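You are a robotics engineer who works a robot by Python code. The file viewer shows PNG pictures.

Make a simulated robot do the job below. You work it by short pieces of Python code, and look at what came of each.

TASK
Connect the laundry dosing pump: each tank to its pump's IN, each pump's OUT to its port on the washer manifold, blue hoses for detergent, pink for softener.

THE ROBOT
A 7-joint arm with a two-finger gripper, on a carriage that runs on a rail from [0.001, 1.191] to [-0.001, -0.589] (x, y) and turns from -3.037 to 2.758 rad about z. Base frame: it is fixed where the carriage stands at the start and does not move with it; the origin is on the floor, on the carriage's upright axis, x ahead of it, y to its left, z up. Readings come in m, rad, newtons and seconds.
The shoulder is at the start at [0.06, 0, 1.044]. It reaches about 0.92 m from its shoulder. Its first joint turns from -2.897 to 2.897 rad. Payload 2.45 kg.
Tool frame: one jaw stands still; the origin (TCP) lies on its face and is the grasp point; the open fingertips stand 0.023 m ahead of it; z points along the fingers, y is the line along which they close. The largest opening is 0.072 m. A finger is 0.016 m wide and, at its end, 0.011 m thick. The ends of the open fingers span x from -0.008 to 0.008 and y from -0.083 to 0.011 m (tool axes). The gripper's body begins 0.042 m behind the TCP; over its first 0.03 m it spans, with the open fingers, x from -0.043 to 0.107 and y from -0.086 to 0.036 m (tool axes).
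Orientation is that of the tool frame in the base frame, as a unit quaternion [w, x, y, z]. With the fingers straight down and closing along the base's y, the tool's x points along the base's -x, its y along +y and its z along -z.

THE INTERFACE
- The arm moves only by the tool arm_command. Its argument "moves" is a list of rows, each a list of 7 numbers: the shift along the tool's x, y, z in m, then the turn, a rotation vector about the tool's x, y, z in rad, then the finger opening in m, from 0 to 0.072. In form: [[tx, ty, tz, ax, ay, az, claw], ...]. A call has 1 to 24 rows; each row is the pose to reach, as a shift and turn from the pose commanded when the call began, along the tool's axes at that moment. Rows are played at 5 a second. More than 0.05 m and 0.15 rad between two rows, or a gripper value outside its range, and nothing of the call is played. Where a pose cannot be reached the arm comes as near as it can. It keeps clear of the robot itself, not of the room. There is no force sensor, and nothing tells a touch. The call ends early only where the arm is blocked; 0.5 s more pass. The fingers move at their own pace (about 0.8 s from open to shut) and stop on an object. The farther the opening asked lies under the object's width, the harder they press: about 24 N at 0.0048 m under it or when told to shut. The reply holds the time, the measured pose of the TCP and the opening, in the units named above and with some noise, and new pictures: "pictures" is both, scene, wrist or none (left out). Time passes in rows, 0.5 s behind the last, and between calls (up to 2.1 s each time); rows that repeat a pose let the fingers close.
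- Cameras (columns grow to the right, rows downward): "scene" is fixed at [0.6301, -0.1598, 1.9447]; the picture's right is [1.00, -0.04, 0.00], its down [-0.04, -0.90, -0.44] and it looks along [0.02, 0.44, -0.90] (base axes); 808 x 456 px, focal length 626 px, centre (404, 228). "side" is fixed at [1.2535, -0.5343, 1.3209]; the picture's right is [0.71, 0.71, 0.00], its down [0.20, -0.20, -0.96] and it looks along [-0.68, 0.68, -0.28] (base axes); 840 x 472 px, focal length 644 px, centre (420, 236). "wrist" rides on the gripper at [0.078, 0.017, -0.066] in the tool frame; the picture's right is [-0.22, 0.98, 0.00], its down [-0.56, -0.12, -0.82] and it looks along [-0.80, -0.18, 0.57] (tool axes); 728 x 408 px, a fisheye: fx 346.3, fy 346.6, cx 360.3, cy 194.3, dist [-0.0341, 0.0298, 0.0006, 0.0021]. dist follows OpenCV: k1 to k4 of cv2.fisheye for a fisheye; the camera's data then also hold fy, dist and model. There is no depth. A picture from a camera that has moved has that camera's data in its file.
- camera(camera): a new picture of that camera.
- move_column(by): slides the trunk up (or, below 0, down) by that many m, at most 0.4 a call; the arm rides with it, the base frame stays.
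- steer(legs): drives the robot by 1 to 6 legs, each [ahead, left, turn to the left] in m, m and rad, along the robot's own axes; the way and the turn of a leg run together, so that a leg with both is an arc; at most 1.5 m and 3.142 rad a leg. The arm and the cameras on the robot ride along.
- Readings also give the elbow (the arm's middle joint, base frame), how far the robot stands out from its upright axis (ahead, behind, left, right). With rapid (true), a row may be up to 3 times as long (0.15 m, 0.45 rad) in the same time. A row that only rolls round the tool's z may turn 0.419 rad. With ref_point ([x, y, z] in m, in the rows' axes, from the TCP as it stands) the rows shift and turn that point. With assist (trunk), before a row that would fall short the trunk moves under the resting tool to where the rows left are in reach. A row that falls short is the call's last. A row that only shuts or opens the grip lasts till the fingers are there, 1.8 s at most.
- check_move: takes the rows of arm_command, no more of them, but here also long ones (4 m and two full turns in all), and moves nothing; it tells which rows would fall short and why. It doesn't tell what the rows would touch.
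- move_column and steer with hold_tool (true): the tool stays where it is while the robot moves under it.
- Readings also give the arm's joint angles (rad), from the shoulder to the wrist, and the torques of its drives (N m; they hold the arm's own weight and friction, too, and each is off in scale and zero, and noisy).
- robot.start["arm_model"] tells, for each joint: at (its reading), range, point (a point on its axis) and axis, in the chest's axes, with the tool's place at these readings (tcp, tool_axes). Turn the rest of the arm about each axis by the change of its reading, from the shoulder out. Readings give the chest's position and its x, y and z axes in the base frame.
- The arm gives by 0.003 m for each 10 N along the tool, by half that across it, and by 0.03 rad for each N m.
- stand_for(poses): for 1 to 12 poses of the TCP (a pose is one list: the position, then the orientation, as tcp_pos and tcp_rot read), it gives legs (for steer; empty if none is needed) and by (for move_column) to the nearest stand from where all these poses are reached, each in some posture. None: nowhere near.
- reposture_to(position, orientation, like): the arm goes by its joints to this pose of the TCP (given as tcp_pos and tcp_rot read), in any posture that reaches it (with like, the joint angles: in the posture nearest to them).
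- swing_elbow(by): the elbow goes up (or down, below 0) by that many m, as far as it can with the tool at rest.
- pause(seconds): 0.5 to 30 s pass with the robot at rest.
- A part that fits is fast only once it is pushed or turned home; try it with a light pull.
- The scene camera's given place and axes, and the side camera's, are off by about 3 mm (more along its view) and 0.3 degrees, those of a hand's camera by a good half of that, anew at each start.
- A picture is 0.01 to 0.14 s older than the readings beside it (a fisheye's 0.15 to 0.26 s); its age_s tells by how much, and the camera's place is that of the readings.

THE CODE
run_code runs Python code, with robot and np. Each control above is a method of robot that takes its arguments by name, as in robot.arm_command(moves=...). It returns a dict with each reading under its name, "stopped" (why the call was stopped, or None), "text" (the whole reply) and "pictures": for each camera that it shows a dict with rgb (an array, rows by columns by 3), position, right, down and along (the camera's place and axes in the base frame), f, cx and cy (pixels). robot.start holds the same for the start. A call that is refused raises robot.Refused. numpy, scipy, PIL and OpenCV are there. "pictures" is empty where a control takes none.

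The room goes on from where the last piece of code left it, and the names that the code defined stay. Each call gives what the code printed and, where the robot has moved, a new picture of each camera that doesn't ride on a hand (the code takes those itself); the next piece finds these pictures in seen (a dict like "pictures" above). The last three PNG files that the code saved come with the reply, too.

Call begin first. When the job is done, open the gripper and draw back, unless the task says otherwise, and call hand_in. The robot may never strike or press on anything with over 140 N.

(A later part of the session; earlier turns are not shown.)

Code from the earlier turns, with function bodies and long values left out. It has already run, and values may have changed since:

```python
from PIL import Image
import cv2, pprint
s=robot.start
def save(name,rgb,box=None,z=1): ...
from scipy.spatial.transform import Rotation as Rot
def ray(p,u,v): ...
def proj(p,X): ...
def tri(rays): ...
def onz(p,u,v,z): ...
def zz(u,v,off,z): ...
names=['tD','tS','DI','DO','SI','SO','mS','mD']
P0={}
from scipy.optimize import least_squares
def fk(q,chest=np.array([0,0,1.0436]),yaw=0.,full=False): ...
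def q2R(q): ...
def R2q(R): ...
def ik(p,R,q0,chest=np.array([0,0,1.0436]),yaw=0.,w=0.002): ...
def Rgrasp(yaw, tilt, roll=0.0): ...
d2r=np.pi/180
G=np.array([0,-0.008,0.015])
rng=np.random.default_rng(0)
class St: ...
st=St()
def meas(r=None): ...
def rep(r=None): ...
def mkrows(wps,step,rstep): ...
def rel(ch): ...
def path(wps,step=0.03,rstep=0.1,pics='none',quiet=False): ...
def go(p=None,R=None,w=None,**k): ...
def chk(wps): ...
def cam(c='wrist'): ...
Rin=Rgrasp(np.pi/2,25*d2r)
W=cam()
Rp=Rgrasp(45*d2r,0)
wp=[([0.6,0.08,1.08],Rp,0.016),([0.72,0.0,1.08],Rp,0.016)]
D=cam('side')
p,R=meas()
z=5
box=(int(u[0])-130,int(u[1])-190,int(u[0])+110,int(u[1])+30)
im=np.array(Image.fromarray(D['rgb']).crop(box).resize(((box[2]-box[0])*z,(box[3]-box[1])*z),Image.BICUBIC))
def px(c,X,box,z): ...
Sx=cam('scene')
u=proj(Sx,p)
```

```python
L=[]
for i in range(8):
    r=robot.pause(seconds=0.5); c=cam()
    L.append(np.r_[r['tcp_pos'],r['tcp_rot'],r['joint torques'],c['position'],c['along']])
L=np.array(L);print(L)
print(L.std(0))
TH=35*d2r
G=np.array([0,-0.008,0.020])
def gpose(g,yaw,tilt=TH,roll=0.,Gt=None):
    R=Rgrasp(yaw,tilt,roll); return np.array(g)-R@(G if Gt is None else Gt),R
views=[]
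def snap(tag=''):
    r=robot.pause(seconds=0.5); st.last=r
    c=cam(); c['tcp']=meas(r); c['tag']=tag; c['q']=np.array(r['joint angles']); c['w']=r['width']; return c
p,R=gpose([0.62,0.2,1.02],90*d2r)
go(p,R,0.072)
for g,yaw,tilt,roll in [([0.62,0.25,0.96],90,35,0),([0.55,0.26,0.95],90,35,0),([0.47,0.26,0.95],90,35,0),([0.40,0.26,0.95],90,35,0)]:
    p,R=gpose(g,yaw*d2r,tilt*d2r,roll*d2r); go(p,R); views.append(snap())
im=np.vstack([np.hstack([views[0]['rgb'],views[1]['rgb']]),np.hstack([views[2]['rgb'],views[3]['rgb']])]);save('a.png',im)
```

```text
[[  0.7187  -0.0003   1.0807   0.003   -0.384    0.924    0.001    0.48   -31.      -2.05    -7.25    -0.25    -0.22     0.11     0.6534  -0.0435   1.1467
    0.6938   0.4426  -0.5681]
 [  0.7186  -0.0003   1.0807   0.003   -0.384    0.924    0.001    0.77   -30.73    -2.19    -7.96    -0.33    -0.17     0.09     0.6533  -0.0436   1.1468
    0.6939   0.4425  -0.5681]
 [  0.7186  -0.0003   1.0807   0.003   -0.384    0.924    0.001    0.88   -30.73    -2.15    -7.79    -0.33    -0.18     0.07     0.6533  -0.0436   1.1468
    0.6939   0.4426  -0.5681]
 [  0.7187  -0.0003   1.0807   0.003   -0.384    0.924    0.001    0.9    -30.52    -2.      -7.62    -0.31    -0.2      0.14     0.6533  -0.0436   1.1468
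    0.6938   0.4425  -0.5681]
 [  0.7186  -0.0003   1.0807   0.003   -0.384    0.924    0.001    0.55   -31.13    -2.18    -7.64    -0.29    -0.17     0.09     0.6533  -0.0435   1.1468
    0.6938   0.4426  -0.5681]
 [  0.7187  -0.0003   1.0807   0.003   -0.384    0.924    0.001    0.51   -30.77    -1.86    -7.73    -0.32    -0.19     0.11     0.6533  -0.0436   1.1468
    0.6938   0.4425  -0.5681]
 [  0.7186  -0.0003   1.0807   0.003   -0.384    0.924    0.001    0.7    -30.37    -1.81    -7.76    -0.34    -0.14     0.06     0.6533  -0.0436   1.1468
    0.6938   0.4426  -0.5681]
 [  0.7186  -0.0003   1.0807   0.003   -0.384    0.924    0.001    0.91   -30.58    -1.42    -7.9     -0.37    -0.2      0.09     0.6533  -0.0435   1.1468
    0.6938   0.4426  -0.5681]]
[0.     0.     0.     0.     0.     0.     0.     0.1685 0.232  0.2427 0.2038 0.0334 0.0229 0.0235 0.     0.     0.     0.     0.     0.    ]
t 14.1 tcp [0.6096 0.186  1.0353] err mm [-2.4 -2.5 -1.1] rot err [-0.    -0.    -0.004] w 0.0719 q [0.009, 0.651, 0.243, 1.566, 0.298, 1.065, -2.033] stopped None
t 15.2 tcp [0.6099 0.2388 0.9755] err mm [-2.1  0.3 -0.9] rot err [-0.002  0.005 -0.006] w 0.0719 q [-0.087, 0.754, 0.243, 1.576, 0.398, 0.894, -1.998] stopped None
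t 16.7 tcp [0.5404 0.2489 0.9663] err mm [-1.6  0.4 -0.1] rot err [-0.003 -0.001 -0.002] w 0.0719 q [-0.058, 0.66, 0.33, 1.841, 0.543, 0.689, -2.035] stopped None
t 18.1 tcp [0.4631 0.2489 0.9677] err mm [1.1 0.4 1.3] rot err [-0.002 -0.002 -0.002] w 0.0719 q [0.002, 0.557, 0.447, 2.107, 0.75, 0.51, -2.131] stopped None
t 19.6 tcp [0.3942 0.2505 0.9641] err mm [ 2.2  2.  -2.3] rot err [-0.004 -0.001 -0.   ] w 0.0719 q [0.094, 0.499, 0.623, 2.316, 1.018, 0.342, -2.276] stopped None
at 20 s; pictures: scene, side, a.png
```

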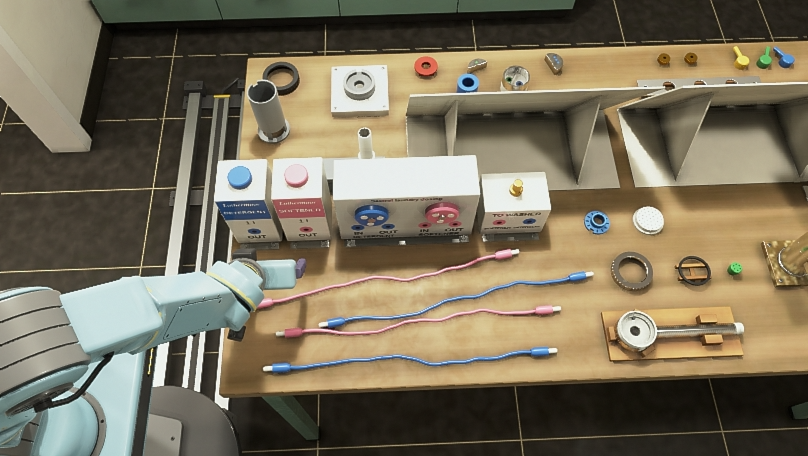

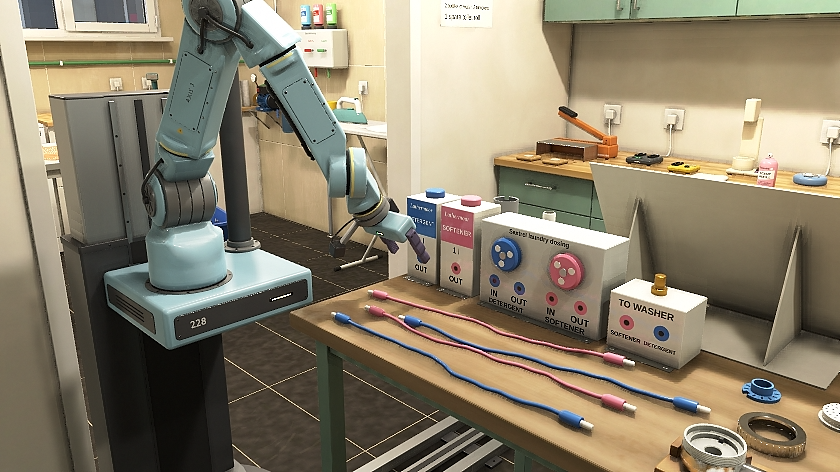

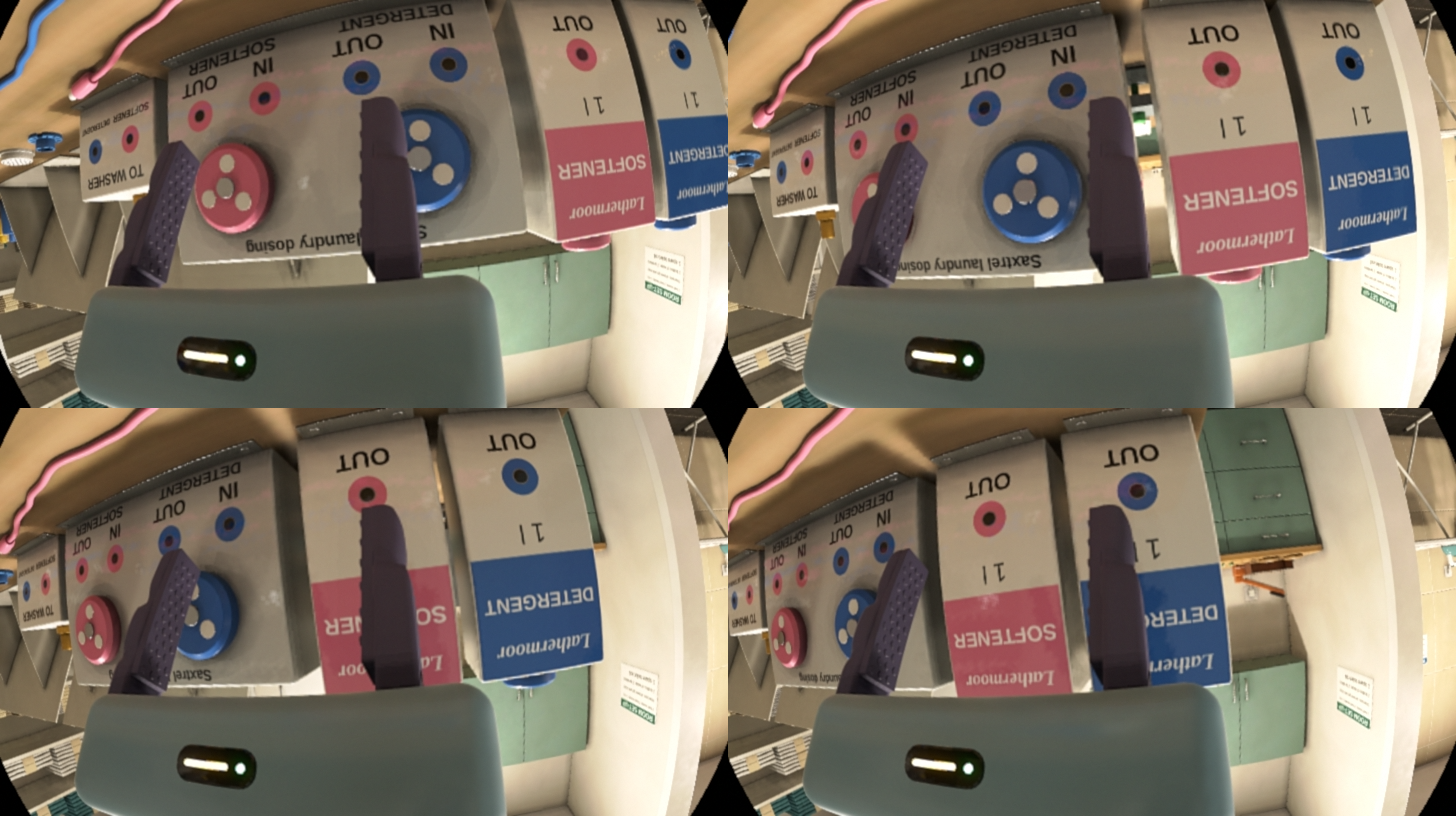

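```python
L=[([0.44,0.27,0.93],90,35,0),([0.47,0.25,0.95],115,30,0),([0.50,0.25,0.95],90,35,28),([0.56,0.25,0.95],110,20,20),([0.58,0.27,0.93],90,35,0),([0.62,0.25,0.96],75,20,25),([0.66,0.27,0.93],90,35,0),([0.70,0.25,0.95],110,35,0),([0.74,0.27,0.94],90,35,-15),([0.76,0.25,0.95],70,35,-30)]
wps=[(*gpose(g,y*d2r,t*d2r,r*d2r),None) for g,y,t,r in L]
chk(wps)
q=np.array(st.last['joint angles'])
for p,R,_ in wps:
    q,e1,e2=ik(p,R,q);print(q.round(2),round(e1,4),round(e2,3))
```

```text
every row is in reach
[ 0.03  0.59  0.54  2.2   0.93  0.37 -2.23] 0.0 0.0
[-0.08  0.59  0.34  1.95  0.29  0.85 -2.26] 0.0 0.0
[-0.08  0.72  0.26  1.75  0.31  1.23 -1.9 ] 0.0 0.0
[-0.25  0.84  0.16  1.36 -0.2   1.54 -2.04] 0.0 0.0
[-0.08  0.75  0.31  1.72  0.49  0.71 -2.01] 0.0 0.0
[-0.22  0.88  0.09  1.24  0.05  1.48 -1.59] 0.0 0.0
[-0.09  0.9   0.29  1.38  0.28  0.92 -1.91] 0.0 0.0
[-0.09  1.08  0.28  0.91 -0.06  1.5  -2.25] 0.0 0.0
[-0.1   0.98  0.29  1.18  0.29  0.79 -1.99] 0.0 0.0
[-0.14  0.88  0.25  1.43  0.55  0.14 -1.75] 0.0 0.0
at 20 s; pictures: scene, side
```

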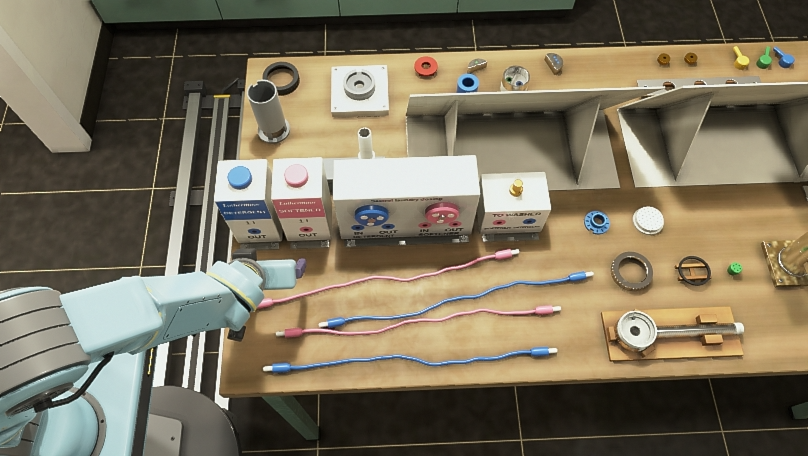

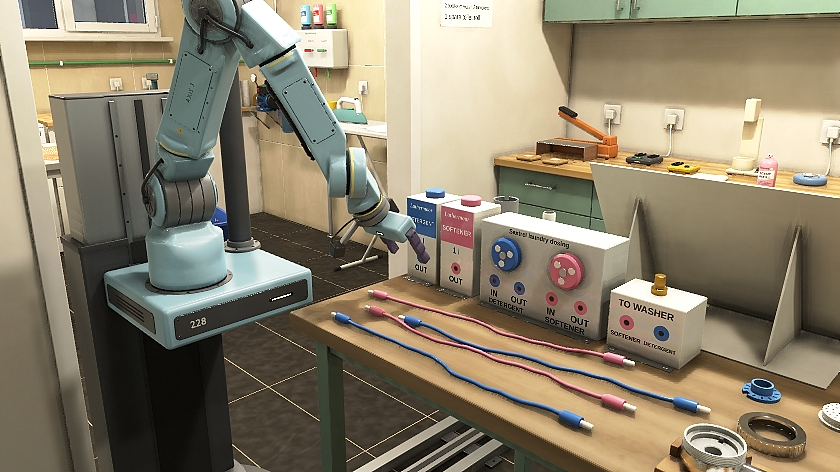

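```python
for p,R,_ in wps[:-1]:
    go(p,R); views.append(snap())
p,R=gpose([0.77,0.24,0.96],75*d2r,25*d2r,-10*d2r);go(p,R);views.append(snap())
def mosaic(ims,n=2):
    ims=list(ims)
    while len(ims)%n: ims.append(np.zeros_like(ims[0]))
    return np.vstack([np.hstack(ims[i:i+n]) for i in range(0,len(ims),n)])
save('a.png',mosaic([v['rgb'] for v in views[4:10]]));save('b.png',mosaic([v['rgb'] for v in views[10:]]))
```

```text
t 20.9 tcp [0.4323 0.2574 0.946 ] err mm [ 0.3 -1.1 -0.4] rot err [-0.004  0.001  0.   ] w 0.0719 q [0.033, 0.588, 0.539, 2.197, 0.913, 0.37, -2.22] stopped None
t 22.8 tcp [0.4681 0.2353 0.9671] err mm [ 1.1 -2.3 -0.2] rot err [ 0.002 -0.004 -0.001] w 0.0719 q [-0.068, 0.595, 0.358, 1.95, 0.281, 0.843, -2.251] stopped None
t 25.2 tcp [0.5002 0.2395 0.9691] err mm [-0.4  1.   0.9] rot err [ 0.001  0.    -0.003] w 0.0719 q [-0.089, 0.723, 0.248, 1.749, 0.321, 1.229, -1.897] stopped None
t 27.3 tcp [0.5601 0.2437 0.9709] err mm [-1.2  0.5  0.5] rot err [-0.002 -0.001  0.003] w 0.0719 q [-0.23, 0.841, 0.202, 1.356, -0.232, 1.534, -2.014] stopped None
t 29.4 tcp [0.5711 0.2608 0.9469] err mm [-0.9  2.3  0.5] rot err [-0.003 -0.004  0.   ] w 0.0719 q [-0.063, 0.759, 0.349, 1.723, 0.457, 0.686, -1.965] stopped None
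t 31.5 tcp [0.6168 0.2442 0.9789] err mm [-2.1  1.  -1.5] rot err [-0.004  0.004  0.   ] w 0.0719 q [-0.208, 0.885, 0.105, 1.241, 0.038, 1.473, -1.576] stopped None
t 33.6 tcp [0.6521 0.2585 0.9459] err mm [ 0.1 -0.  -0.5] rot err [ 0.002 -0.003  0.004] w 0.0719 q [-0.101, 0.897, 0.269, 1.381, 0.302, 0.927, -1.936] stopped None
t 35.2 tcp [0.6965 0.2346 0.9654] err mm [ 0.1 -1.9 -1. ] rot err [-0.001 -0.006  0.004] w 0.0719 q [-0.087, 1.075, 0.293, 0.92, -0.068, 1.492, -2.248] stopped None
t 37.2 tcp [0.7283 0.2576 0.9542] err mm [ 0.3 -0.9  0.4] rot err [-0.004  0.002 -0.002] w 0.0719 q [-0.091, 0.984, 0.302, 1.182, 0.269, 0.784, -1.963] stopped None
t 38.9 tcp [0.7569 0.2338 0.9757] err mm [-0.3 -0.9 -0.8] rot err [-0.002 -0.004  0.002] w 0.0719 q [-0.246, 0.984, 0.012, 1.009, 0.145, 0.951, -1.578] stopped None
at 39 s; pictures: scene, side, a.png, b.png
```

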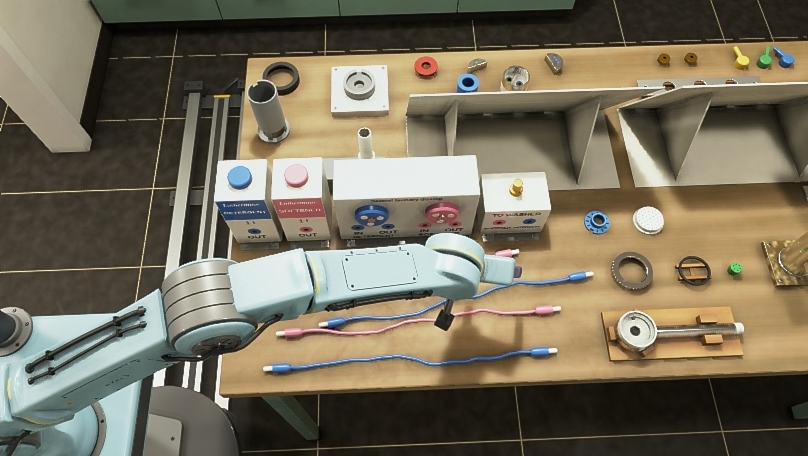

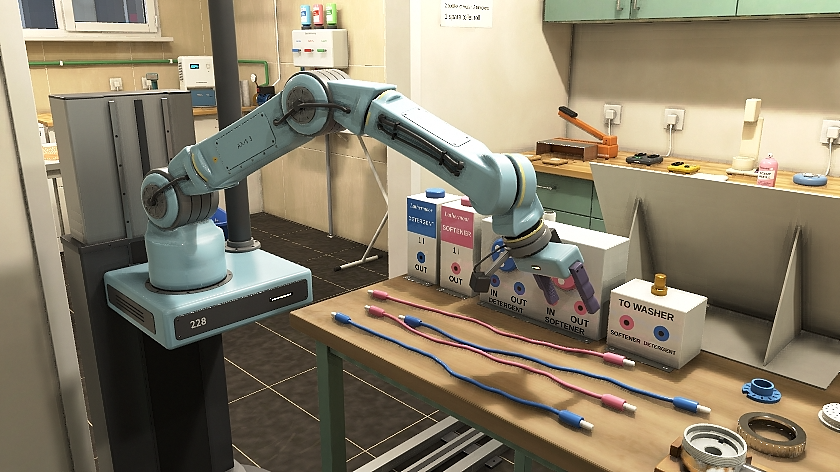

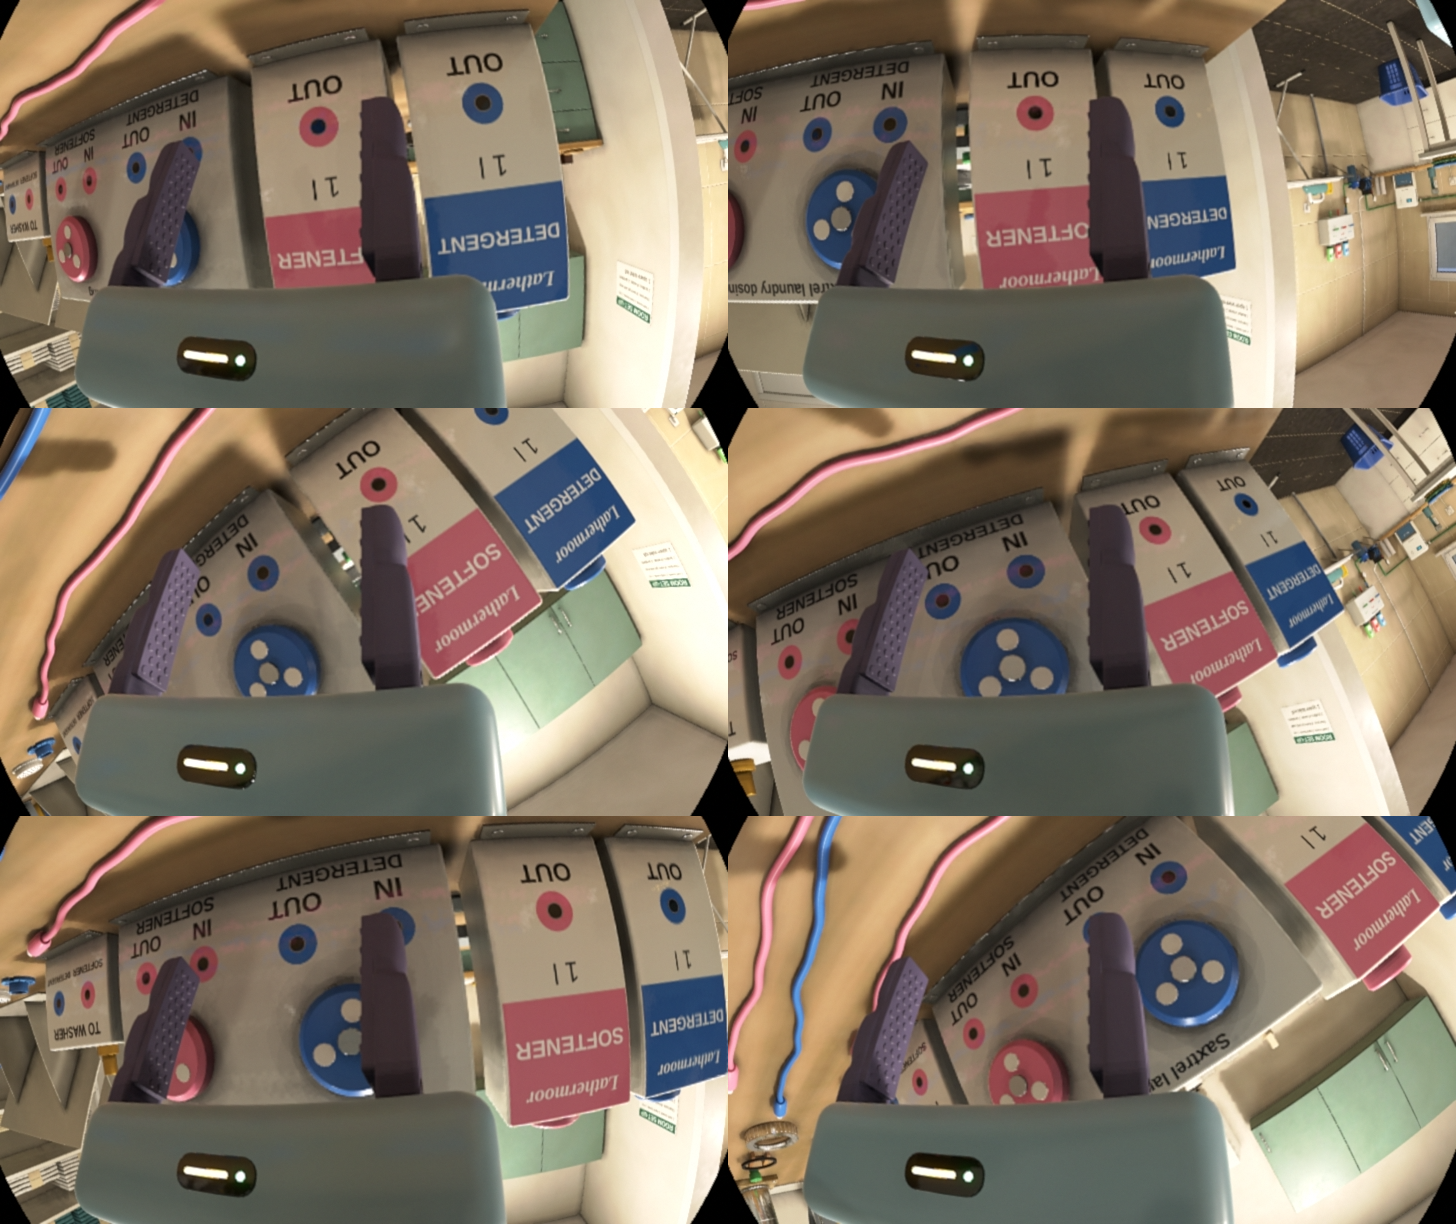

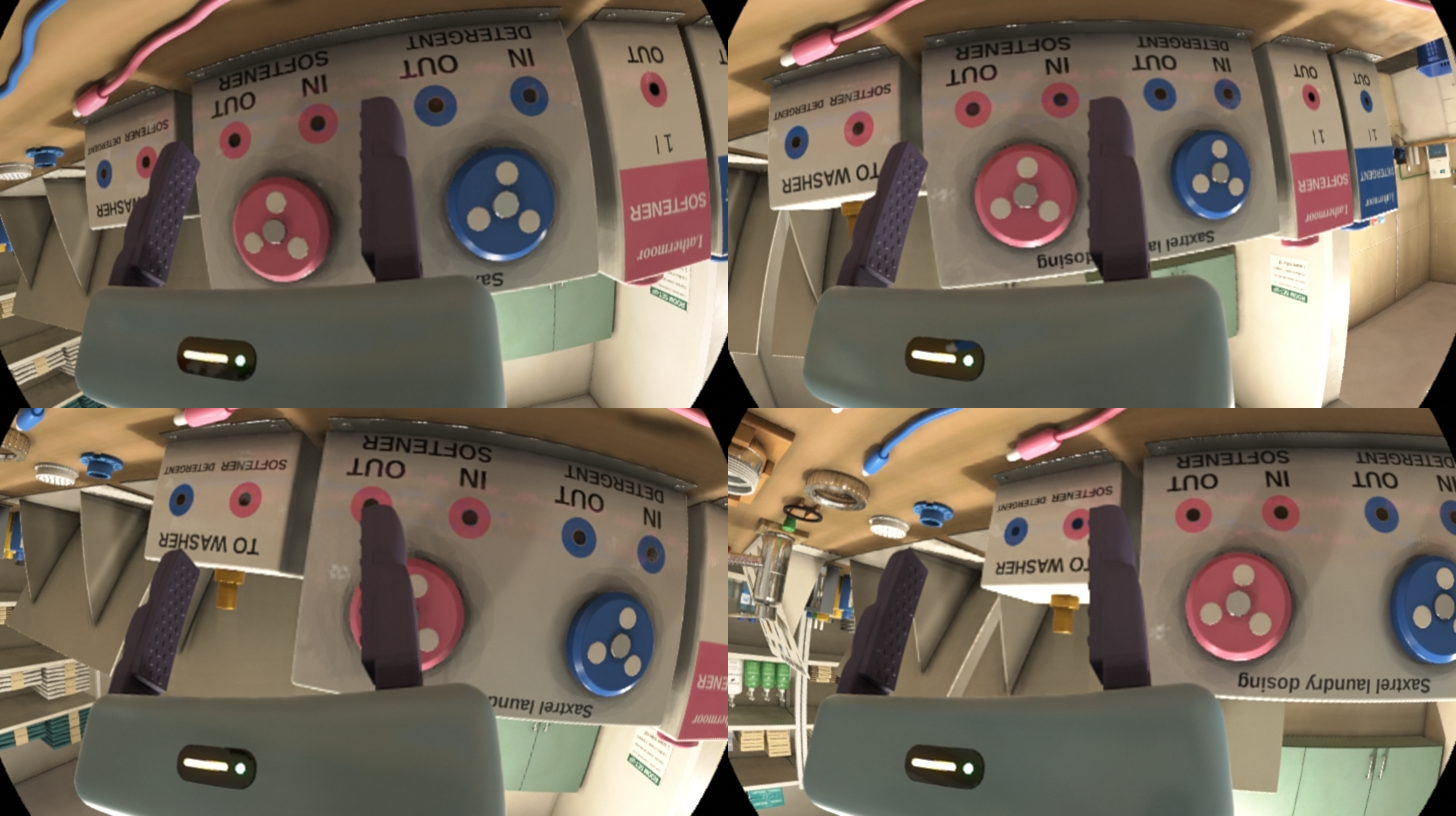

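```python
from scipy.ndimage import map_coordinates, gaussian_filter, gaussian_filter1d
def rect(c,C,half=0.02,res=0.0002,ex=np.array([1.,0,0]),ey=np.array([0,0,-1.])):
    n=int(round(half/res));a=np.arange(-n,n+1)*res
    X=C+a[None,:,None]*ex+a[:,None,None]*ey
    uv=proj(c,X.reshape(-1,3)).reshape(len(a),len(a),2).astype(np.float32)
    return cv2.remap(c['rgb'],uv[...,0],uv[...,1],cv2.INTER_CUBIC)
def inview(c,X,m=14):
    u=proj(c,X); return m<u[0]<728-m and m<u[1]<270
def fitring(im,res=0.0002,r0=0.0113,blue=False):
    f=im.astype(float);n=(im.shape[0]-1)/2
    g=gaussian_filter(f,(1,1,0))
    sc=(g[...,2]-g[...,0]) if blue else (g[...,0]-g[...,1])
    lum=g@[.3,.59,.11]
    # coarse centre
    yy,xx=np.mgrid[-60:61,-60:61];rr=np.hypot(xx,yy)*res
    K=((rr<r0*.95)&(rr>0.005)).astype(np.float32)
    m=cv2.filter2D(sc.astype(np.float32),-1,K/K.sum());k=35
    sub=m[int(n)-k:int(n)+k+1,int(n)-k:int(n)+k+1];iy,ix=np.unravel_index(sub.argmax(),sub.shape);c=np.array([ix+n-k,iy+n-k])
    ch=lum if blue else g[...,1]
    for it in range(2):
        pts=[];rs=np.arange(r0/res-14,r0/res+14,0.25)
        for a in np.linspace(0,2*np.pi,72,endpoint=False):
            d=np.array([np.cos(a),np.sin(a)]);pr=map_coordinates(g[...,0] if blue else g[...,1],[c[1]+rs*d[1],c[0]+rs*d[0]],order=1)
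            gr=gaussian_filter1d(pr,6,order=1);j=gr.argmax()
            if 2<j<len(rs)-3 and gr[j]>0.15: pts.append(c+rs[j]*d)
        pts=np.array(pts)
        if len(pts)<20: return None
        r=least_squares(lambda x:np.hypot(*(pts-x[:2]).T)-x[2],[*c,r0/res],loss='cauchy',f_scale=0.7);c=r.x[:2]
    e=np.abs(np.hypot(*(pts-c).T)-r.x[2]);
    return (c-n)*res,r.x[2]*res,(e<1.5).sum()/72
blue={'tD':1,'tS':0,'DI':1,'DO':1,'SI':0,'SO':0,'mS':0,'mD':1}
def detect(v,PP):
    out={}
    for n in names:
        if not inview(v,PP[n]): continue
        d=PP[n]-v['position']
        if np.linalg.norm(d)>0.31: continue
        im=rect(v,PP[n]);f=fitring(im,blue=blue[n])
        if f is None: continue
        X=PP[n]+np.array([f[0][0],0,-f[0][1]]);out[n]=(proj(v,X),X,f[1],f[2],im)
    return out
obs=[];ims=[]
for i,v in enumerate(views):
    for n,(uv,X,r,qq,im) in detect(v,P0).items():
        ok=qq>0.85
        print(i,n,X,round(r*1e3,2),round(qq,2),'' if ok else 'X')
        if ok: obs.append((i,n,uv)); ims.append(im)
save('a.png',mosaic(ims,8))
```

```text
0 tD [0.3739 0.347  0.9102] 11.88 0.94 
0 tS [0.4693 0.3469 0.91  ] 11.98 1.0 
0 DI [0.5646 0.3472 0.9095] 12.07 1.0 
0 DO [0.6208 0.3468 0.9095] 12.01 1.0 
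0 SI [0.6895 0.3477 0.9089] 12.11 0.99 
0 SO [0.7458 0.3476 0.9087] 12.01 0.96 
1 tD [0.3736 0.347  0.9097] 11.92 1.0 
1 tS [0.4689 0.3469 0.9096] 12.01 1.0 
1 DI [0.5642 0.3472 0.9093] 12.05 1.0 
1 DO [0.6203 0.3468 0.9095] 12.03 1.0 
1 SI [0.6891 0.3477 0.909 ] 12.0 0.75 X
1 SO [0.7453 0.3476 0.9091] 11.99 0.96 
2 tD [0.3736 0.347  0.9098] 12.01 1.0 
2 tS [0.469  0.3469 0.9097] 11.98 0.81 X
2 DI [0.5644 0.3472 0.9095] 12.04 1.0 
2 DO [0.6203 0.3468 0.9095] 11.94 0.75 X
3 tD [0.3738 0.347  0.909 ] 12.06 1.0 
3 tS [0.4694 0.3469 0.9088] 12.04 1.0 
3 DI [0.5654 0.3472 0.9085] 12.04 0.88 
4 tD [0.3751 0.347  0.9105] 11.97 1.0 
4 tS [0.4701 0.3469 0.9102] 11.99 1.0 
4 DI [0.5657 0.3472 0.91  ] 12.1 0.47 X
4 DO [0.6215 0.3468 0.9099] 12.01 0.96 
5 tD [0.3735 0.347  0.9089] 11.9 0.99 
5 tS [0.4686 0.3469 0.9091] 11.96 0.99 
5 DI [0.5638 0.3472 0.909 ] 12.04 1.0 
5 DO [0.6196 0.3468 0.9092] 12.0 1.0 
5 SI [0.6884 0.3477 0.9089] 12.03 1.0 
6 tS [0.4686 0.3469 0.9105] 12.01 1.0 
6 DI [0.5642 0.3472 0.9104] 12.07 1.0 
6 DO [0.6202 0.3468 0.9105] 12.03 1.0 
6 SI [0.6959 0.3477 0.8995] 12.75 0.12 X
7 tD [0.3728 0.347  0.9081] 11.87 0.76 X
7 tS [0.4688 0.3469 0.9083] 12.03 0.97 
7 DI [0.5646 0.3472 0.9081] 12.15 1.0 
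7 DO [0.6212 0.3468 0.9084] 12.11 1.0 
7 SI [0.6901 0.3477 0.908 ] 12.17 0.58 X
7 SO [0.7466 0.3476 0.908 ] 12.1 0.99 
8 tD [0.3729 0.347  0.9102] 11.98 0.94 
8 tS [0.4687 0.3469 0.9102] 12.05 1.0 
8 DI [0.5643 0.3472 0.9101] 12.17 0.56 X
8 DO [0.6204 0.3468 0.9102] 12.03 1.0 
8 SI [0.6892 0.3477 0.9099] 12.09 0.76 X
8 SO [0.7454 0.3476 0.9099] 11.96 0.76 X
9 DI [0.5637 0.3472 0.9088] 12.06 1.0 
9 DO [0.62   0.3468 0.9088] 11.97 0.56 X
9 SI [0.6886 0.3477 0.9084] 12.09 1.0 
9 SO [0.7449 0.3476 0.9084] 12.0 0.94 
10 tS [0.4671 0.3469 0.9101] 12.04 0.97 
10 DI [0.5629 0.3472 0.9098] 12.14 1.0 
10 DO [0.6195 0.3468 0.9097] 12.12 1.0 
10 SI [0.6883 0.3477 0.9093] 12.17 1.0 
10 SO [0.7449 0.3476 0.9092] 12.11 1.0 
10 mS [0.8277 0.3473 0.9092] 12.1 0.78 X
11 DI [0.5623 0.3472 0.9107] 12.05 0.99 
11 DO [0.6188 0.3468 0.9109] 12.05 0.99 
11 SI [0.6871 0.3477 0.9107] 12.1 1.0 
11 SO [0.7434 0.3476 0.9107] 12.06 0.99 
11 mS [0.826  0.3473 0.911 ] 12.15 1.0 
11 mD [0.8829 0.3477 0.9109] 12.09 1.0 
12 DI [0.5633 0.3472 0.9102] 12.09 1.0 
12 DO [0.6199 0.3468 0.9102] 12.05 1.0 
12 SI [0.6881 0.3477 0.9099] 12.14 1.0 
12 SO [0.7446 0.3476 0.9099] 12.06 0.68 X
12 mS [0.8272 0.3473 0.9101] 12.13 1.0 
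12 mD [0.8841 0.3477 0.9099] 12.09 1.0 
13 DO [0.6193 0.3468 0.9105] 12.06 1.0 
13 SI [0.6874 0.3477 0.91  ] 12.09 1.0 
13 SO [0.7437 0.3476 0.91  ] 12.04 1.0 
13 mS [0.826  0.3473 0.9101] 12.06 0.74 X
13 mD [0.8826 0.3477 0.9099] 12.01 0.93
at 39 s; pictures: a.png
```

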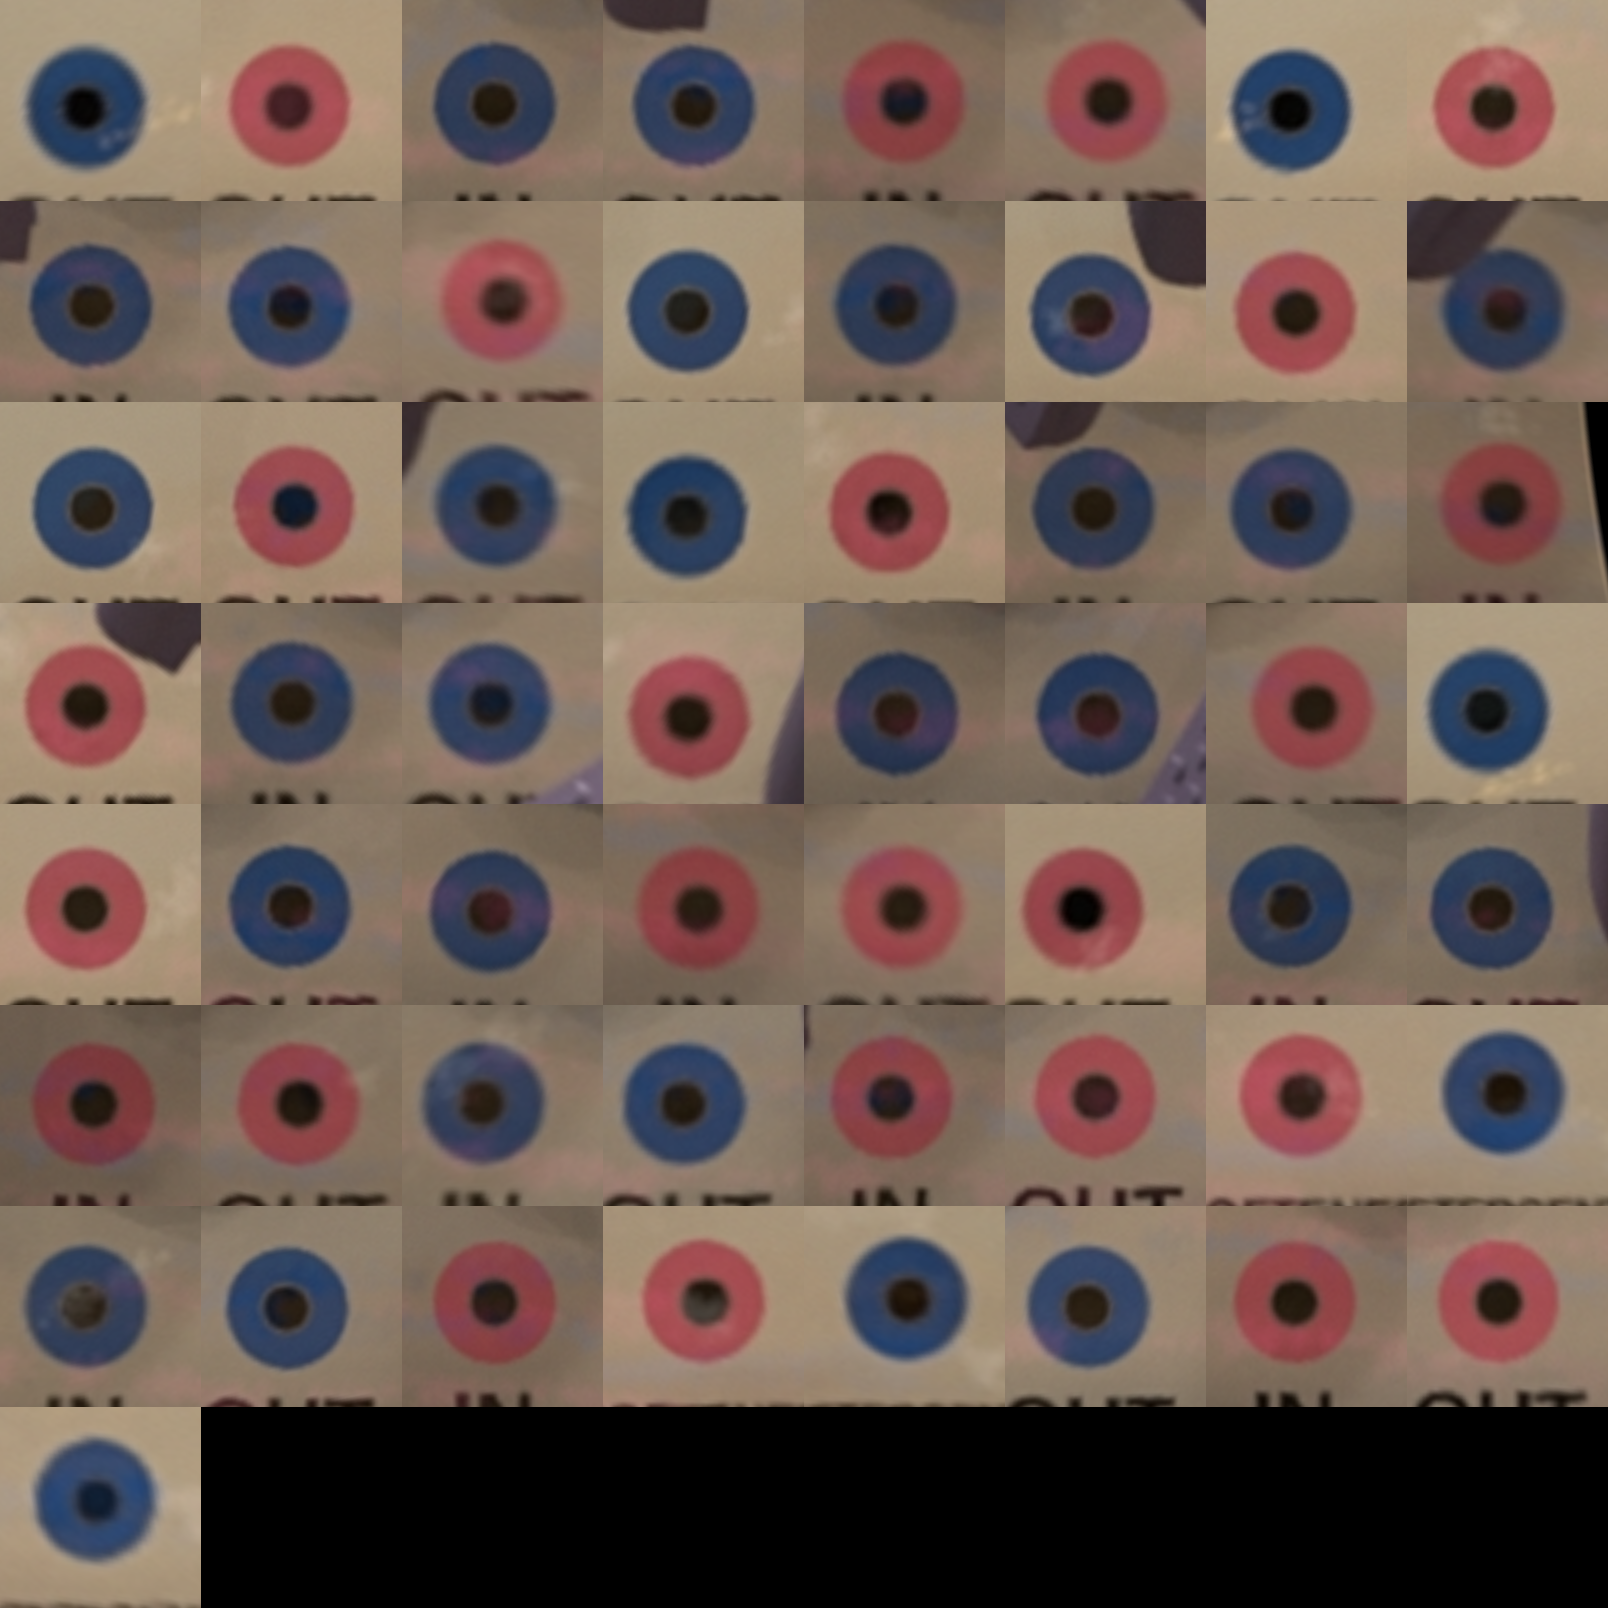

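```python
def Rc(c): 
    M=np.c_[c['right'],c['down'],c['along']];U,_,Vt=np.linalg.svd(M);return U@Vt
# nominal camera in tool
Rct=Rot.from_matrix([v['tcp'][1].T@Rc(v) for v in views]).mean().as_matrix()
tct=np.mean([(Rc(v)@Rct.T).T@(v['position']-v['tcp'][0]) for v in views],0)
print(Rct,tct,np.std([(Rc(v)@Rct.T).T@(v['position']-v['tcp'][0]) for v in views],0))
def toolpose(v):
    R=Rc(v)@Rct.T; return v['position']-R@tct,R
def camat(v,p,R,x):
    c=dict(v);M=R@Rot.from_rotvec(x[3:6]).as_matrix()@Rct
    c['position']=p+R@(tct+x[:3]);c['right'],c['down'],c['along']=M.T;return c
def ba(obs,views,pervw=False,sp=0.0005,sr=0.002):
    nv=len(views)
    def f(x):
        PP=x[6:30].reshape(8,3);res=[];cs=[]
        for i,v in enumerate(views):
            p,R=toolpose(v)
            if pervw:
                e=x[30+6*i:36+6*i];p=p+e[:3];R=Rot.from_rotvec(e[3:]).as_matrix()@R
            cs.append(camat(v,p,R,x[:6]))
        for i,n,uv in obs: res+=list((proj(cs[i],PP[names.index(n)])-uv)/0.15)
        res+=list(x[:3]/0.0017)+list(x[3:6]/0.003)
        if pervw: res+=list((x[30:].reshape(-1,6)/np.r_[[sp]*3,[sr]*3]).ravel())
        return np.array(res)
    x0=np.r_[np.zeros(6),np.array([P0[n] for n in names]).ravel(),np.zeros(6*nv if pervw else 0)]
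    r=least_squares(f,x0,x_scale=1e-3)
    cov=np.linalg.inv(r.jac.T@r.jac)
    print('rms px',np.sqrt(np.mean(r.fun[:2*len(obs)]**2))*.15,'cam',r.x[:6]*1e3,'sd',np.sqrt(np.diag(cov))[:6]*1e3);print(r.x[6:30].reshape(8,3))
    if pervw: print((r.x[30:].reshape(-1,6)*1e3).round(2))
    return r
r1=ba(obs,views);r2=ba(obs,views,True)
```

```text
[[-0.2181 -0.5592 -0.7998]
 [ 0.9759 -0.1248 -0.1788]
 [ 0.0001 -0.8196  0.573 ]] [ 0.0772  0.0176 -0.0654] [0.001  0.0007 0.0008]
rms px 0.7297296662769801 cam [ 0.1065  0.6644 -0.5865  5.7427 -0.2159  0.4529] sd [0.1365 0.0991 0.1185 0.3331 0.5837 0.2784]
[[0.3746 0.3463 0.9101]
 [0.4697 0.3453 0.9104]
 [0.5645 0.3453 0.9105]
 [0.6204 0.3449 0.911 ]
 [0.6881 0.345  0.911 ]
 [0.7435 0.3438 0.9115]
 [0.8287 0.3495 0.9108]
 [0.881  0.3439 0.9125]]
rms px 0.031174272444114113 cam [ 0.4785  0.104  -0.2257  3.0696 -1.6205 -0.9567] sd [0.6686 0.5344 0.6697 1.6258 1.9225 1.4416]
[[0.3747 0.3453 0.9101]
 [0.4695 0.3453 0.9103]
 [0.5644 0.3452 0.9104]
 [0.6203 0.3452 0.9105]
 [0.6881 0.3452 0.9106]
 [0.744  0.3452 0.9107]
 [0.8258 0.345  0.9111]
 [0.882  0.3453 0.9111]]
[[-0.68 -0.07  0.25  0.35 -1.58  1.28]
 [ 0.14 -0.34  0.28  0.12  0.28  0.47]
 [ 0.3  -0.15 -0.03 -0.18 -0.15 -0.76]
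 [ 0.58  0.58  0.22  0.84 -0.84  0.12]
 [-0.67 -0.51 -0.44 -0.9  -0.96  1.26]
 [ 0.36 -0.73  0.51  0.22  0.79 -0.59]
 [ 0.27  0.18 -0.72 -1.07  0.48 -0.37]
 [-0.95  0.56  0.45  1.27  1.06  0.23]
 [-0.1   0.04 -0.25 -0.31  0.45 -1.15]
 [ 0.08 -0.1   0.57  0.81 -0.06 -0.24]
 [ 0.33  0.73  0.15  0.64 -1.51  0.02]
 [ 0.37  0.16 -0.91 -1.46  0.65 -0.14]
 [-0.33  0.08 -0.01  0.04  0.46  0.07]
 [ 0.3  -0.41 -0.08 -0.57 -0.34 -1.32]]
at 39 s; pictures: none, as the robot has not moved
```

```python
for v in views:
    p,R=toolpose(v); pf,Rf=fk(v['q'],np.array([0.0006,0,1.0436]))
    print(((p-v['tcp'][0])*1e3).round(1),(Rot.from_matrix(R@v['tcp'][1].T).as_rotvec()*1e3).round(1),'fk-tcp',((pf-v['tcp'][0])*1e3).round(1),(Rot.from_matrix(Rf@v['tcp'][1].T).as_rotvec()*1e3).round(1))
tp0=toolpose
toolpose=lambda v:(v['tcp'][0],v['tcp'][1])
r1=ba(obs,views)
toolpose=lambda v:(v['tcp'][0],tp0(v)[1])
r1=ba(obs,views)
toolpose=lambda v:fk(v['q'],np.array([0.0006,0,1.0436]))
r1=ba(obs,views)
toolpose=tp0
```

```text
[0.2 0.2 1.2] [-2.3  1.1  0.3] fk-tcp [0.1 0.4 1.3] [-0.   0.3  0.6]
[0.1 0.7 0.7] [1.3 1.4 0.2] fk-tcp [0.9 0.5 0.6] [1.5 0.4 2.2]
[-0.7 -0.5 -0.9] [2.5 1.7 1.1] fk-tcp [ 0.4 -0.2 -1.4] [ 2.9  3.1 -0.2]
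[-1.  -1.1 -1. ] [-0.6  2.3  1.4] fk-tcp [ 0.2 -0.5 -0.1] [2.5 1.1 0.6]
[ 1.   1.1 -0.4] [ 1.   3.1 -0.5] fk-tcp [ 1.6  0.4 -0.2] [ 2.5  0.7 -0.5]
[-0.9  2.5 -0.7] [-1.8 -0.2  0.3] fk-tcp [-0.4  1.8 -0.1] [-0.5  2.1 -0.6]
[-0.5 -0.2 -0.5] [ 0.3 -2.4 -0.7] fk-tcp [ 0.5  0.3 -0.4] [ 2.  -2.  -0.1]
[ 1.3 -0.2 -0.7] [-0.  -0.9 -0. ] fk-tcp [1.1 0.4 0.4] [ 0.5 -0.8 -0.7]
[ 0.5 -0.2 -0.5] [-1.8 -2.   0.1] fk-tcp [ 1.  -0.3 -2.1] [-2.5  0.6 -2.3]
[-0.1 -1.4  0. ] [ 1.5 -2.5 -2.6] fk-tcp [ 1.6 -1.1  0.1] [ 1.4 -2.2 -1.1]
[-1.1 -1.3  0.9] [-3.5  0.9 -0.5] fk-tcp [ 0.2 -0.7  0.8] [-3.3  0.3  0.3]
[-1.3  0.7  1. ] [ 1.  -1.5 -0.7] fk-tcp [ 0.2  0.4 -0.6] [-0.2 -0.8 -1.2]
[ 0.2 -0.3  0.2] [ 0.2 -2.2 -0.6] fk-tcp [ 0.9 -0.1  0.3] [ 0.3 -1.3 -2.2]
[ 0.  -0.5  0.8] [ 1.1 -0.2  1.8] fk-tcp [ 1.8 -1.2  0.3] [ 1.6 -0.6  0.6]
rms px 0.8247721168789496 cam [ 0.3218 -1.2369 -0.1921 -0.2373 -8.2167 -1.5776] sd [0.1355 0.0992 0.1187 0.3321 0.5843 0.2794]
[[0.3759 0.3449 0.9122]
 [0.4704 0.3457 0.9118]
 [0.5653 0.3454 0.9117]
 [0.621  0.3454 0.9118]
 [0.6888 0.3453 0.9116]
 [0.7447 0.3461 0.9111]
 [0.8303 0.3522 0.9101]
 [0.8848 0.3491 0.9108]]
rms px 0.830318026213167 cam [ 0.4779 -1.5817  0.3633  0.3435 -7.8071 -1.2329] sd [0.1358 0.0993 0.1191 0.3325 0.5852 0.2796]
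[[0.3761 0.3453 0.9115]
 [0.4707 0.346  0.911 ]
 [0.5658 0.3459 0.9109]
 [0.6215 0.3457 0.911 ]
 [0.6894 0.3455 0.9109]
 [0.7453 0.3463 0.9104]
 [0.8297 0.3502 0.9105]
 [0.8837 0.3472 0.9113]]
rms px 0.6334550538149356 cam [ 0.602  -0.7261 -0.8743 -0.1058  1.3956 -0.5789] sd [0.1369 0.0996 0.1185 0.3346 0.5852 0.2789]
[[0.3761 0.3444 0.9104]
 [0.4706 0.3445 0.9104]
 [0.5655 0.3452 0.9101]
 [0.6215 0.3453 0.9101]
 [0.6896 0.3456 0.9099]
 [0.7459 0.346  0.9096]
 [0.8246 0.3394 0.9118]
 [0.8829 0.3437 0.9106]]
at 39 s; pictures: none, as the robot has not moved
```

```python
cmdL=[([0.62,0.25,0.96],90,35,0),([0.55,0.26,0.95],90,35,0),([0.47,0.26,0.95],90,35,0),([0.40,0.26,0.95],90,35,0)]+L[:-1]+[([0.77,0.24,0.96],75,25,-10)]
for v,(g,y,t,r) in zip(views,cmdL): v['cmd']=gpose(g,y*d2r,t*d2r,r*d2r)
toolpose=lambda v:v['cmd']
r1=ba(obs,views)
def avgp(v,ws=(1,1,1,1)):
    ps=[v['cmd'],v['tcp'],tp0(v),fk(v['q'],np.array([0.0006,0,1.0436]))];ws=np.array(ws,float)
    return np.average([p[0] for p in ps],0,ws),Rot.from_matrix([p[1] for p in ps]).mean(ws).as_matrix()
toolpose=avgp
r1=ba(obs,views);r2=ba(obs,views,True,0.0004,0.001)
E=[]
for i,v in enumerate(views):
    p,R=avgp(v);e=r2.x[30+6*i:36+6*i];p=p+e[:3];R=Rot.from_rotvec(e[3:]).as_matrix()@R
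    row=[]
    for pp,RR in [v['cmd'],v['tcp'],tp0(v),fk(v['q'],np.array([0.0006,0,1.0436]))]:
        row+=list((pp-p)*1e3)+list(Rot.from_matrix(RR@R.T).as_rotvec()*1e3)
    E.append(row)
E=np.array(E);print(E.round(1));print(E.std(0).reshape(4,6));print(E.mean(0).reshape(4,6))
toolpose=tp0
```

```text
rms px 1.1774930385039564 cam [1.3794 0.5879 0.1038 3.5813 3.7234 3.3695] sd [0.1374 0.0993 0.1189 0.3328 0.5824 0.2775]
[[0.3736 0.3466 0.9084]
 [0.4695 0.3463 0.9083]
 [0.5654 0.3458 0.9083]
 [0.6215 0.3451 0.9087]
 [0.6893 0.3448 0.9089]
 [0.7451 0.3436 0.9091]
 [0.8372 0.3625 0.9043]
 [0.8816 0.3425 0.9094]]
rms px 0.5556026132413274 cam [ 0.582  -0.1819 -0.3997  2.2509 -0.771   0.4233] sd [0.1366 0.0993 0.1187 0.3332 0.584  0.2785]
[[0.3751 0.3455 0.9103]
 [0.4701 0.3455 0.9103]
 [0.5652 0.3454 0.9102]
 [0.6211 0.3452 0.9104]
 [0.6889 0.3452 0.9104]
 [0.7448 0.3449 0.9104]
 [0.83   0.3506 0.9094]
 [0.8824 0.3446 0.9109]]
rms px 0.032555692490173704 cam [ 0.8385 -0.541  -0.2645  1.2462 -1.6335 -0.3468] sd [0.5406 0.4273 0.5335 1.2599 1.3654 1.0935]
[[0.3751 0.3453 0.9103]
 [0.4701 0.3454 0.9102]
 [0.5652 0.3453 0.9102]
 [0.6211 0.3453 0.9102]
 [0.6891 0.3453 0.9102]
 [0.745  0.3453 0.9102]
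 [0.8266 0.3445 0.9105]
 [0.8825 0.3445 0.9105]]
[[-0.56 -0.02  0.46  0.3   0.38  0.14]
 [-0.13  0.08  0.78  0.49  1.09  0.1 ]
 [ 0.13 -0.32  0.28  0.05  0.07 -0.24]
 [ 0.19  0.3  -0.43 -0.15  0.14  0.14]
 [-0.22 -0.19 -0.55 -0.35  0.59  0.25]
 [ 0.33 -0.21  0.31  0.14 -0.22 -0.13]
 [ 0.2  -0.13 -0.46 -0.36  0.19 -0.3 ]
 [-0.28  0.4   0.17  0.26  0.38  0.3 ]
 [ 0.15  0.46 -0.09  0.05 -1.11 -0.29]
 [-0.13 -0.29  0.31  0.08  0.24 -0.16]
 [ 0.02  0.02  0.3   0.17 -0.68  0.26]
 [-0.11  0.1  -0.52 -0.32 -0.07  0.2 ]
 [ 0.13 -0.2  -0.28 -0.21 -0.03 -0.54]
 [ 0.27 -0.   -0.28 -0.19 -0.99  0.26]]
[[ 2.1 -0.2 -0.6  0.6 -3.3  4.4 -0.  -0.1 -1.3  0.2  0.1 -1.9  0.1  0.1 -0.1 -2.1  1.2 -1.6  0.1  0.3  0.   0.1  0.4 -1.4]
 [ 1.2 -0.6 -1.1  1.5 -0.5 -0.4 -0.5 -0.3 -1.1 -2.1 -1.9 -0.8 -0.5  0.4 -0.4 -0.8 -0.5 -0.6  0.4  0.2 -0.5 -0.6 -1.4  1.4]
 [-1.2 -0.1 -0.5  1.3 -0.3  0.3  0.3  0.7  0.6 -2.3 -1.6 -0.1 -0.4  0.2 -0.3  0.2  0.1  1.   0.7  0.5 -0.9  0.6  1.5 -0.3]
 [-1.4 -1.2  1.5  2.3  0.  -0.3  0.5  0.5  0.4 -1.2 -1.3 -0.8 -0.5 -0.5 -0.6 -1.8  0.9  0.7  0.7  0.   0.4  1.3 -0.2 -0.2]
 [-0.9  0.9  1.1  2.1 -0.5  0.3 -0.3 -0.5  0.6 -1.4 -1.9 -0.1  0.7  0.6  0.2 -0.4  1.2 -0.6  1.3 -0.1  0.4  1.1 -1.2 -0.6]
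 [-0.9  0.8  0.1 -1.1  2.6  1.6  0.3 -1.4 -0.2  0.9 -1.2 -0.3 -0.6  1.1 -0.9 -0.9 -1.4  0.1 -0.1  0.3 -0.3  0.4  0.9 -0.9]
 [ 0.2 -0.2  0.   1.9 -0.5  1.9 -0.3  0.2  0.9 -0.9  1.4  0.  -0.8  0.   0.4 -0.6 -1.  -0.6  0.2  0.5  0.5  1.  -0.6 -0.1]
 [ 0.6 -0.6 -0.1  1.8  0.9 -1.3 -0.6 -0.4 -0.1 -1.1 -0.2  0.3  0.7 -0.6 -0.8 -1.1 -1.1  0.2  0.5 -0.   0.3 -0.6 -1.  -0.4]
 [ 0.1 -2.   0.4  3.4  2.8  0.1 -0.7  0.2  0.9  0.2  1.   1.1 -0.2  0.   0.4 -1.6 -1.   1.2  0.2 -0.1 -1.2 -2.2  1.6 -1.3]
 [ 1.4  0.   0.9  1.6 -1.8 -1.2 -0.8  1.2 -0.8 -1.6  1.9  1.8 -0.9 -0.2 -0.8 -0.1 -0.6 -0.8  0.8  0.1 -0.6 -0.2 -0.4  0.8]
 [-0.   0.7 -0.3 -1.5  1.  -2.2  0.3  0.4 -0.9  2.6  0.2  0.5 -0.8 -0.9  0.  -1.   1.1 -0.1  0.5 -0.3 -0.1 -0.8  0.4  0.8]
 [ 0.5  0.8  1.2  1.6  2.4 -1.4  0.4 -0.8  0.2 -0.4  0.1  0.8 -0.9 -0.1  1.2  0.6 -1.4  0.1  0.5 -0.3 -0.4 -0.6 -0.7 -0.4]
 [-0.5  0.9 -0.2  2.8 -0.6  2.8 -0.4  0.1  0.3 -0.8  1.4  0.7 -0.2 -0.2  0.5 -0.6 -0.8  0.1  0.5 -0.   0.6 -0.5  0.1 -1.5]
 [-0.1 -0.2  0.3  0.   6.1 -4.2 -0.9  0.6 -0.1 -0.6 -0.4  0.3 -0.9  0.1  0.7  0.4 -0.7  2.1  0.8 -0.6  0.2  1.  -1.1  0.8]]
[[0.9703 0.833  0.7262 1.3231 2.2417 2.0954]
 [0.4658 0.6582 0.6923 1.2323 1.2258 0.8895]
 [0.532  0.4859 0.5898 0.7802 0.9571 0.9144]
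 [0.3431 0.3053 0.535  0.9412 0.9433 0.8688]]
[[ 0.0781 -0.067   0.1861  1.3174  0.5869  0.0371]
 [-0.2088  0.0259 -0.0377 -0.6162 -0.1771  0.1081]
 [-0.3807  0.0124 -0.0321 -0.7023 -0.2895  0.0853]
 [ 0.5114  0.0287 -0.1162  0.01   -0.1216 -0.2292]]
at 39 s; pictures: none, as the robot has not moved
```

```python
HE=r2.x[:6].copy()
PORT={n:np.array([x,0.3453,0.9102]) for n,x in zip(names,[0.3751,0.4701,0.5652,0.6211,0.6891,0.7450,0.8268,0.8828])}
p,R=gpose([0.70,0.15,1.08],90*d2r,25*d2r);go(p,R)
p,R=gpose([0.52,0.02,1.17],90*d2r,15*d2r);go(p,R)
p,R=gpose([0.48,0.02,1.15],135*d2r,25*d2r)
q,e1,e2=ik(p,R,np.array([0,0.4,0,1.6,-2.5,-1.3,0.8]));print(q,e1,e2)
def repost(p,R,like):
    r=robot.reposture_to(position=[float(x) for x in p],orientation=R2q(R),like=[float(x) for x in like]);st.last=r;st.p=np.array(p);st.R=R;rep(r);return r
repost(p,R,q);print(st.last['text'])
```

```text
t 41.0 tcp [0.6935 0.1408 1.0982] err mm [ 1.5 -0.7  0.1] rot err [ 0.001 -0.001 -0.002] w 0.0719 q [-0.065, 0.78, 0.08, 1.04, -0.054, 1.531, -2.004] stopped None
t 43.0 tcp [0.5115 0.0133 1.1902] err mm [-0.5 -1.5  0.9] rot err [ 0.002 -0.003 -0.002] w 0.0719 q [0.108, 0.232, 0.038, 1.649, -0.18, 1.531, -2.168] stopped None
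[ 0.0765  0.3138 -0.026   1.6386 -2.2703 -1.8652  1.2175] 1.5373176813983715e-05 0.00012802728058533433
t 50.0 tcp [0.4806 0.0083 1.1676] err mm [ 0.3 -0.1 -0.5] rot err [-0.001  0.003 -0.   ] w 0.0719 q [0.04, 0.318, -0.073, 1.639, -2.257, -1.871, 1.206] stopped None
clock: 50.0
tcp_pos: [0.4806, 0.0083, 1.1676]
tcp_rot: [-0.082, 0.902, -0.374, -0.201]
width: 0.0719
joint angles: [0.04, 0.318, -0.073, 1.639, -2.257, -1.871, 1.206]
joint torques: [0.4, -18.47, 0.05, -7.51, 0.35, -0.14, 0.04]
elbow: [0.2217, -0.009, 1.4181]
trunk travel left (down, up): [-0.527, 0.063]
robot x, y, heading: [0.0006, 0.0024, -0.002]
stands out: [0.596, 0.228, 1.401, 0.799]
chest position: [0.0002, -0.0005, 1.0445]
chest axes: [[1.0, 0.0, -0.0001], [0.0, 1.0, 0.0], [0.0001, 0.0, 1.0]]
at 50 s; pictures: scene, side
```

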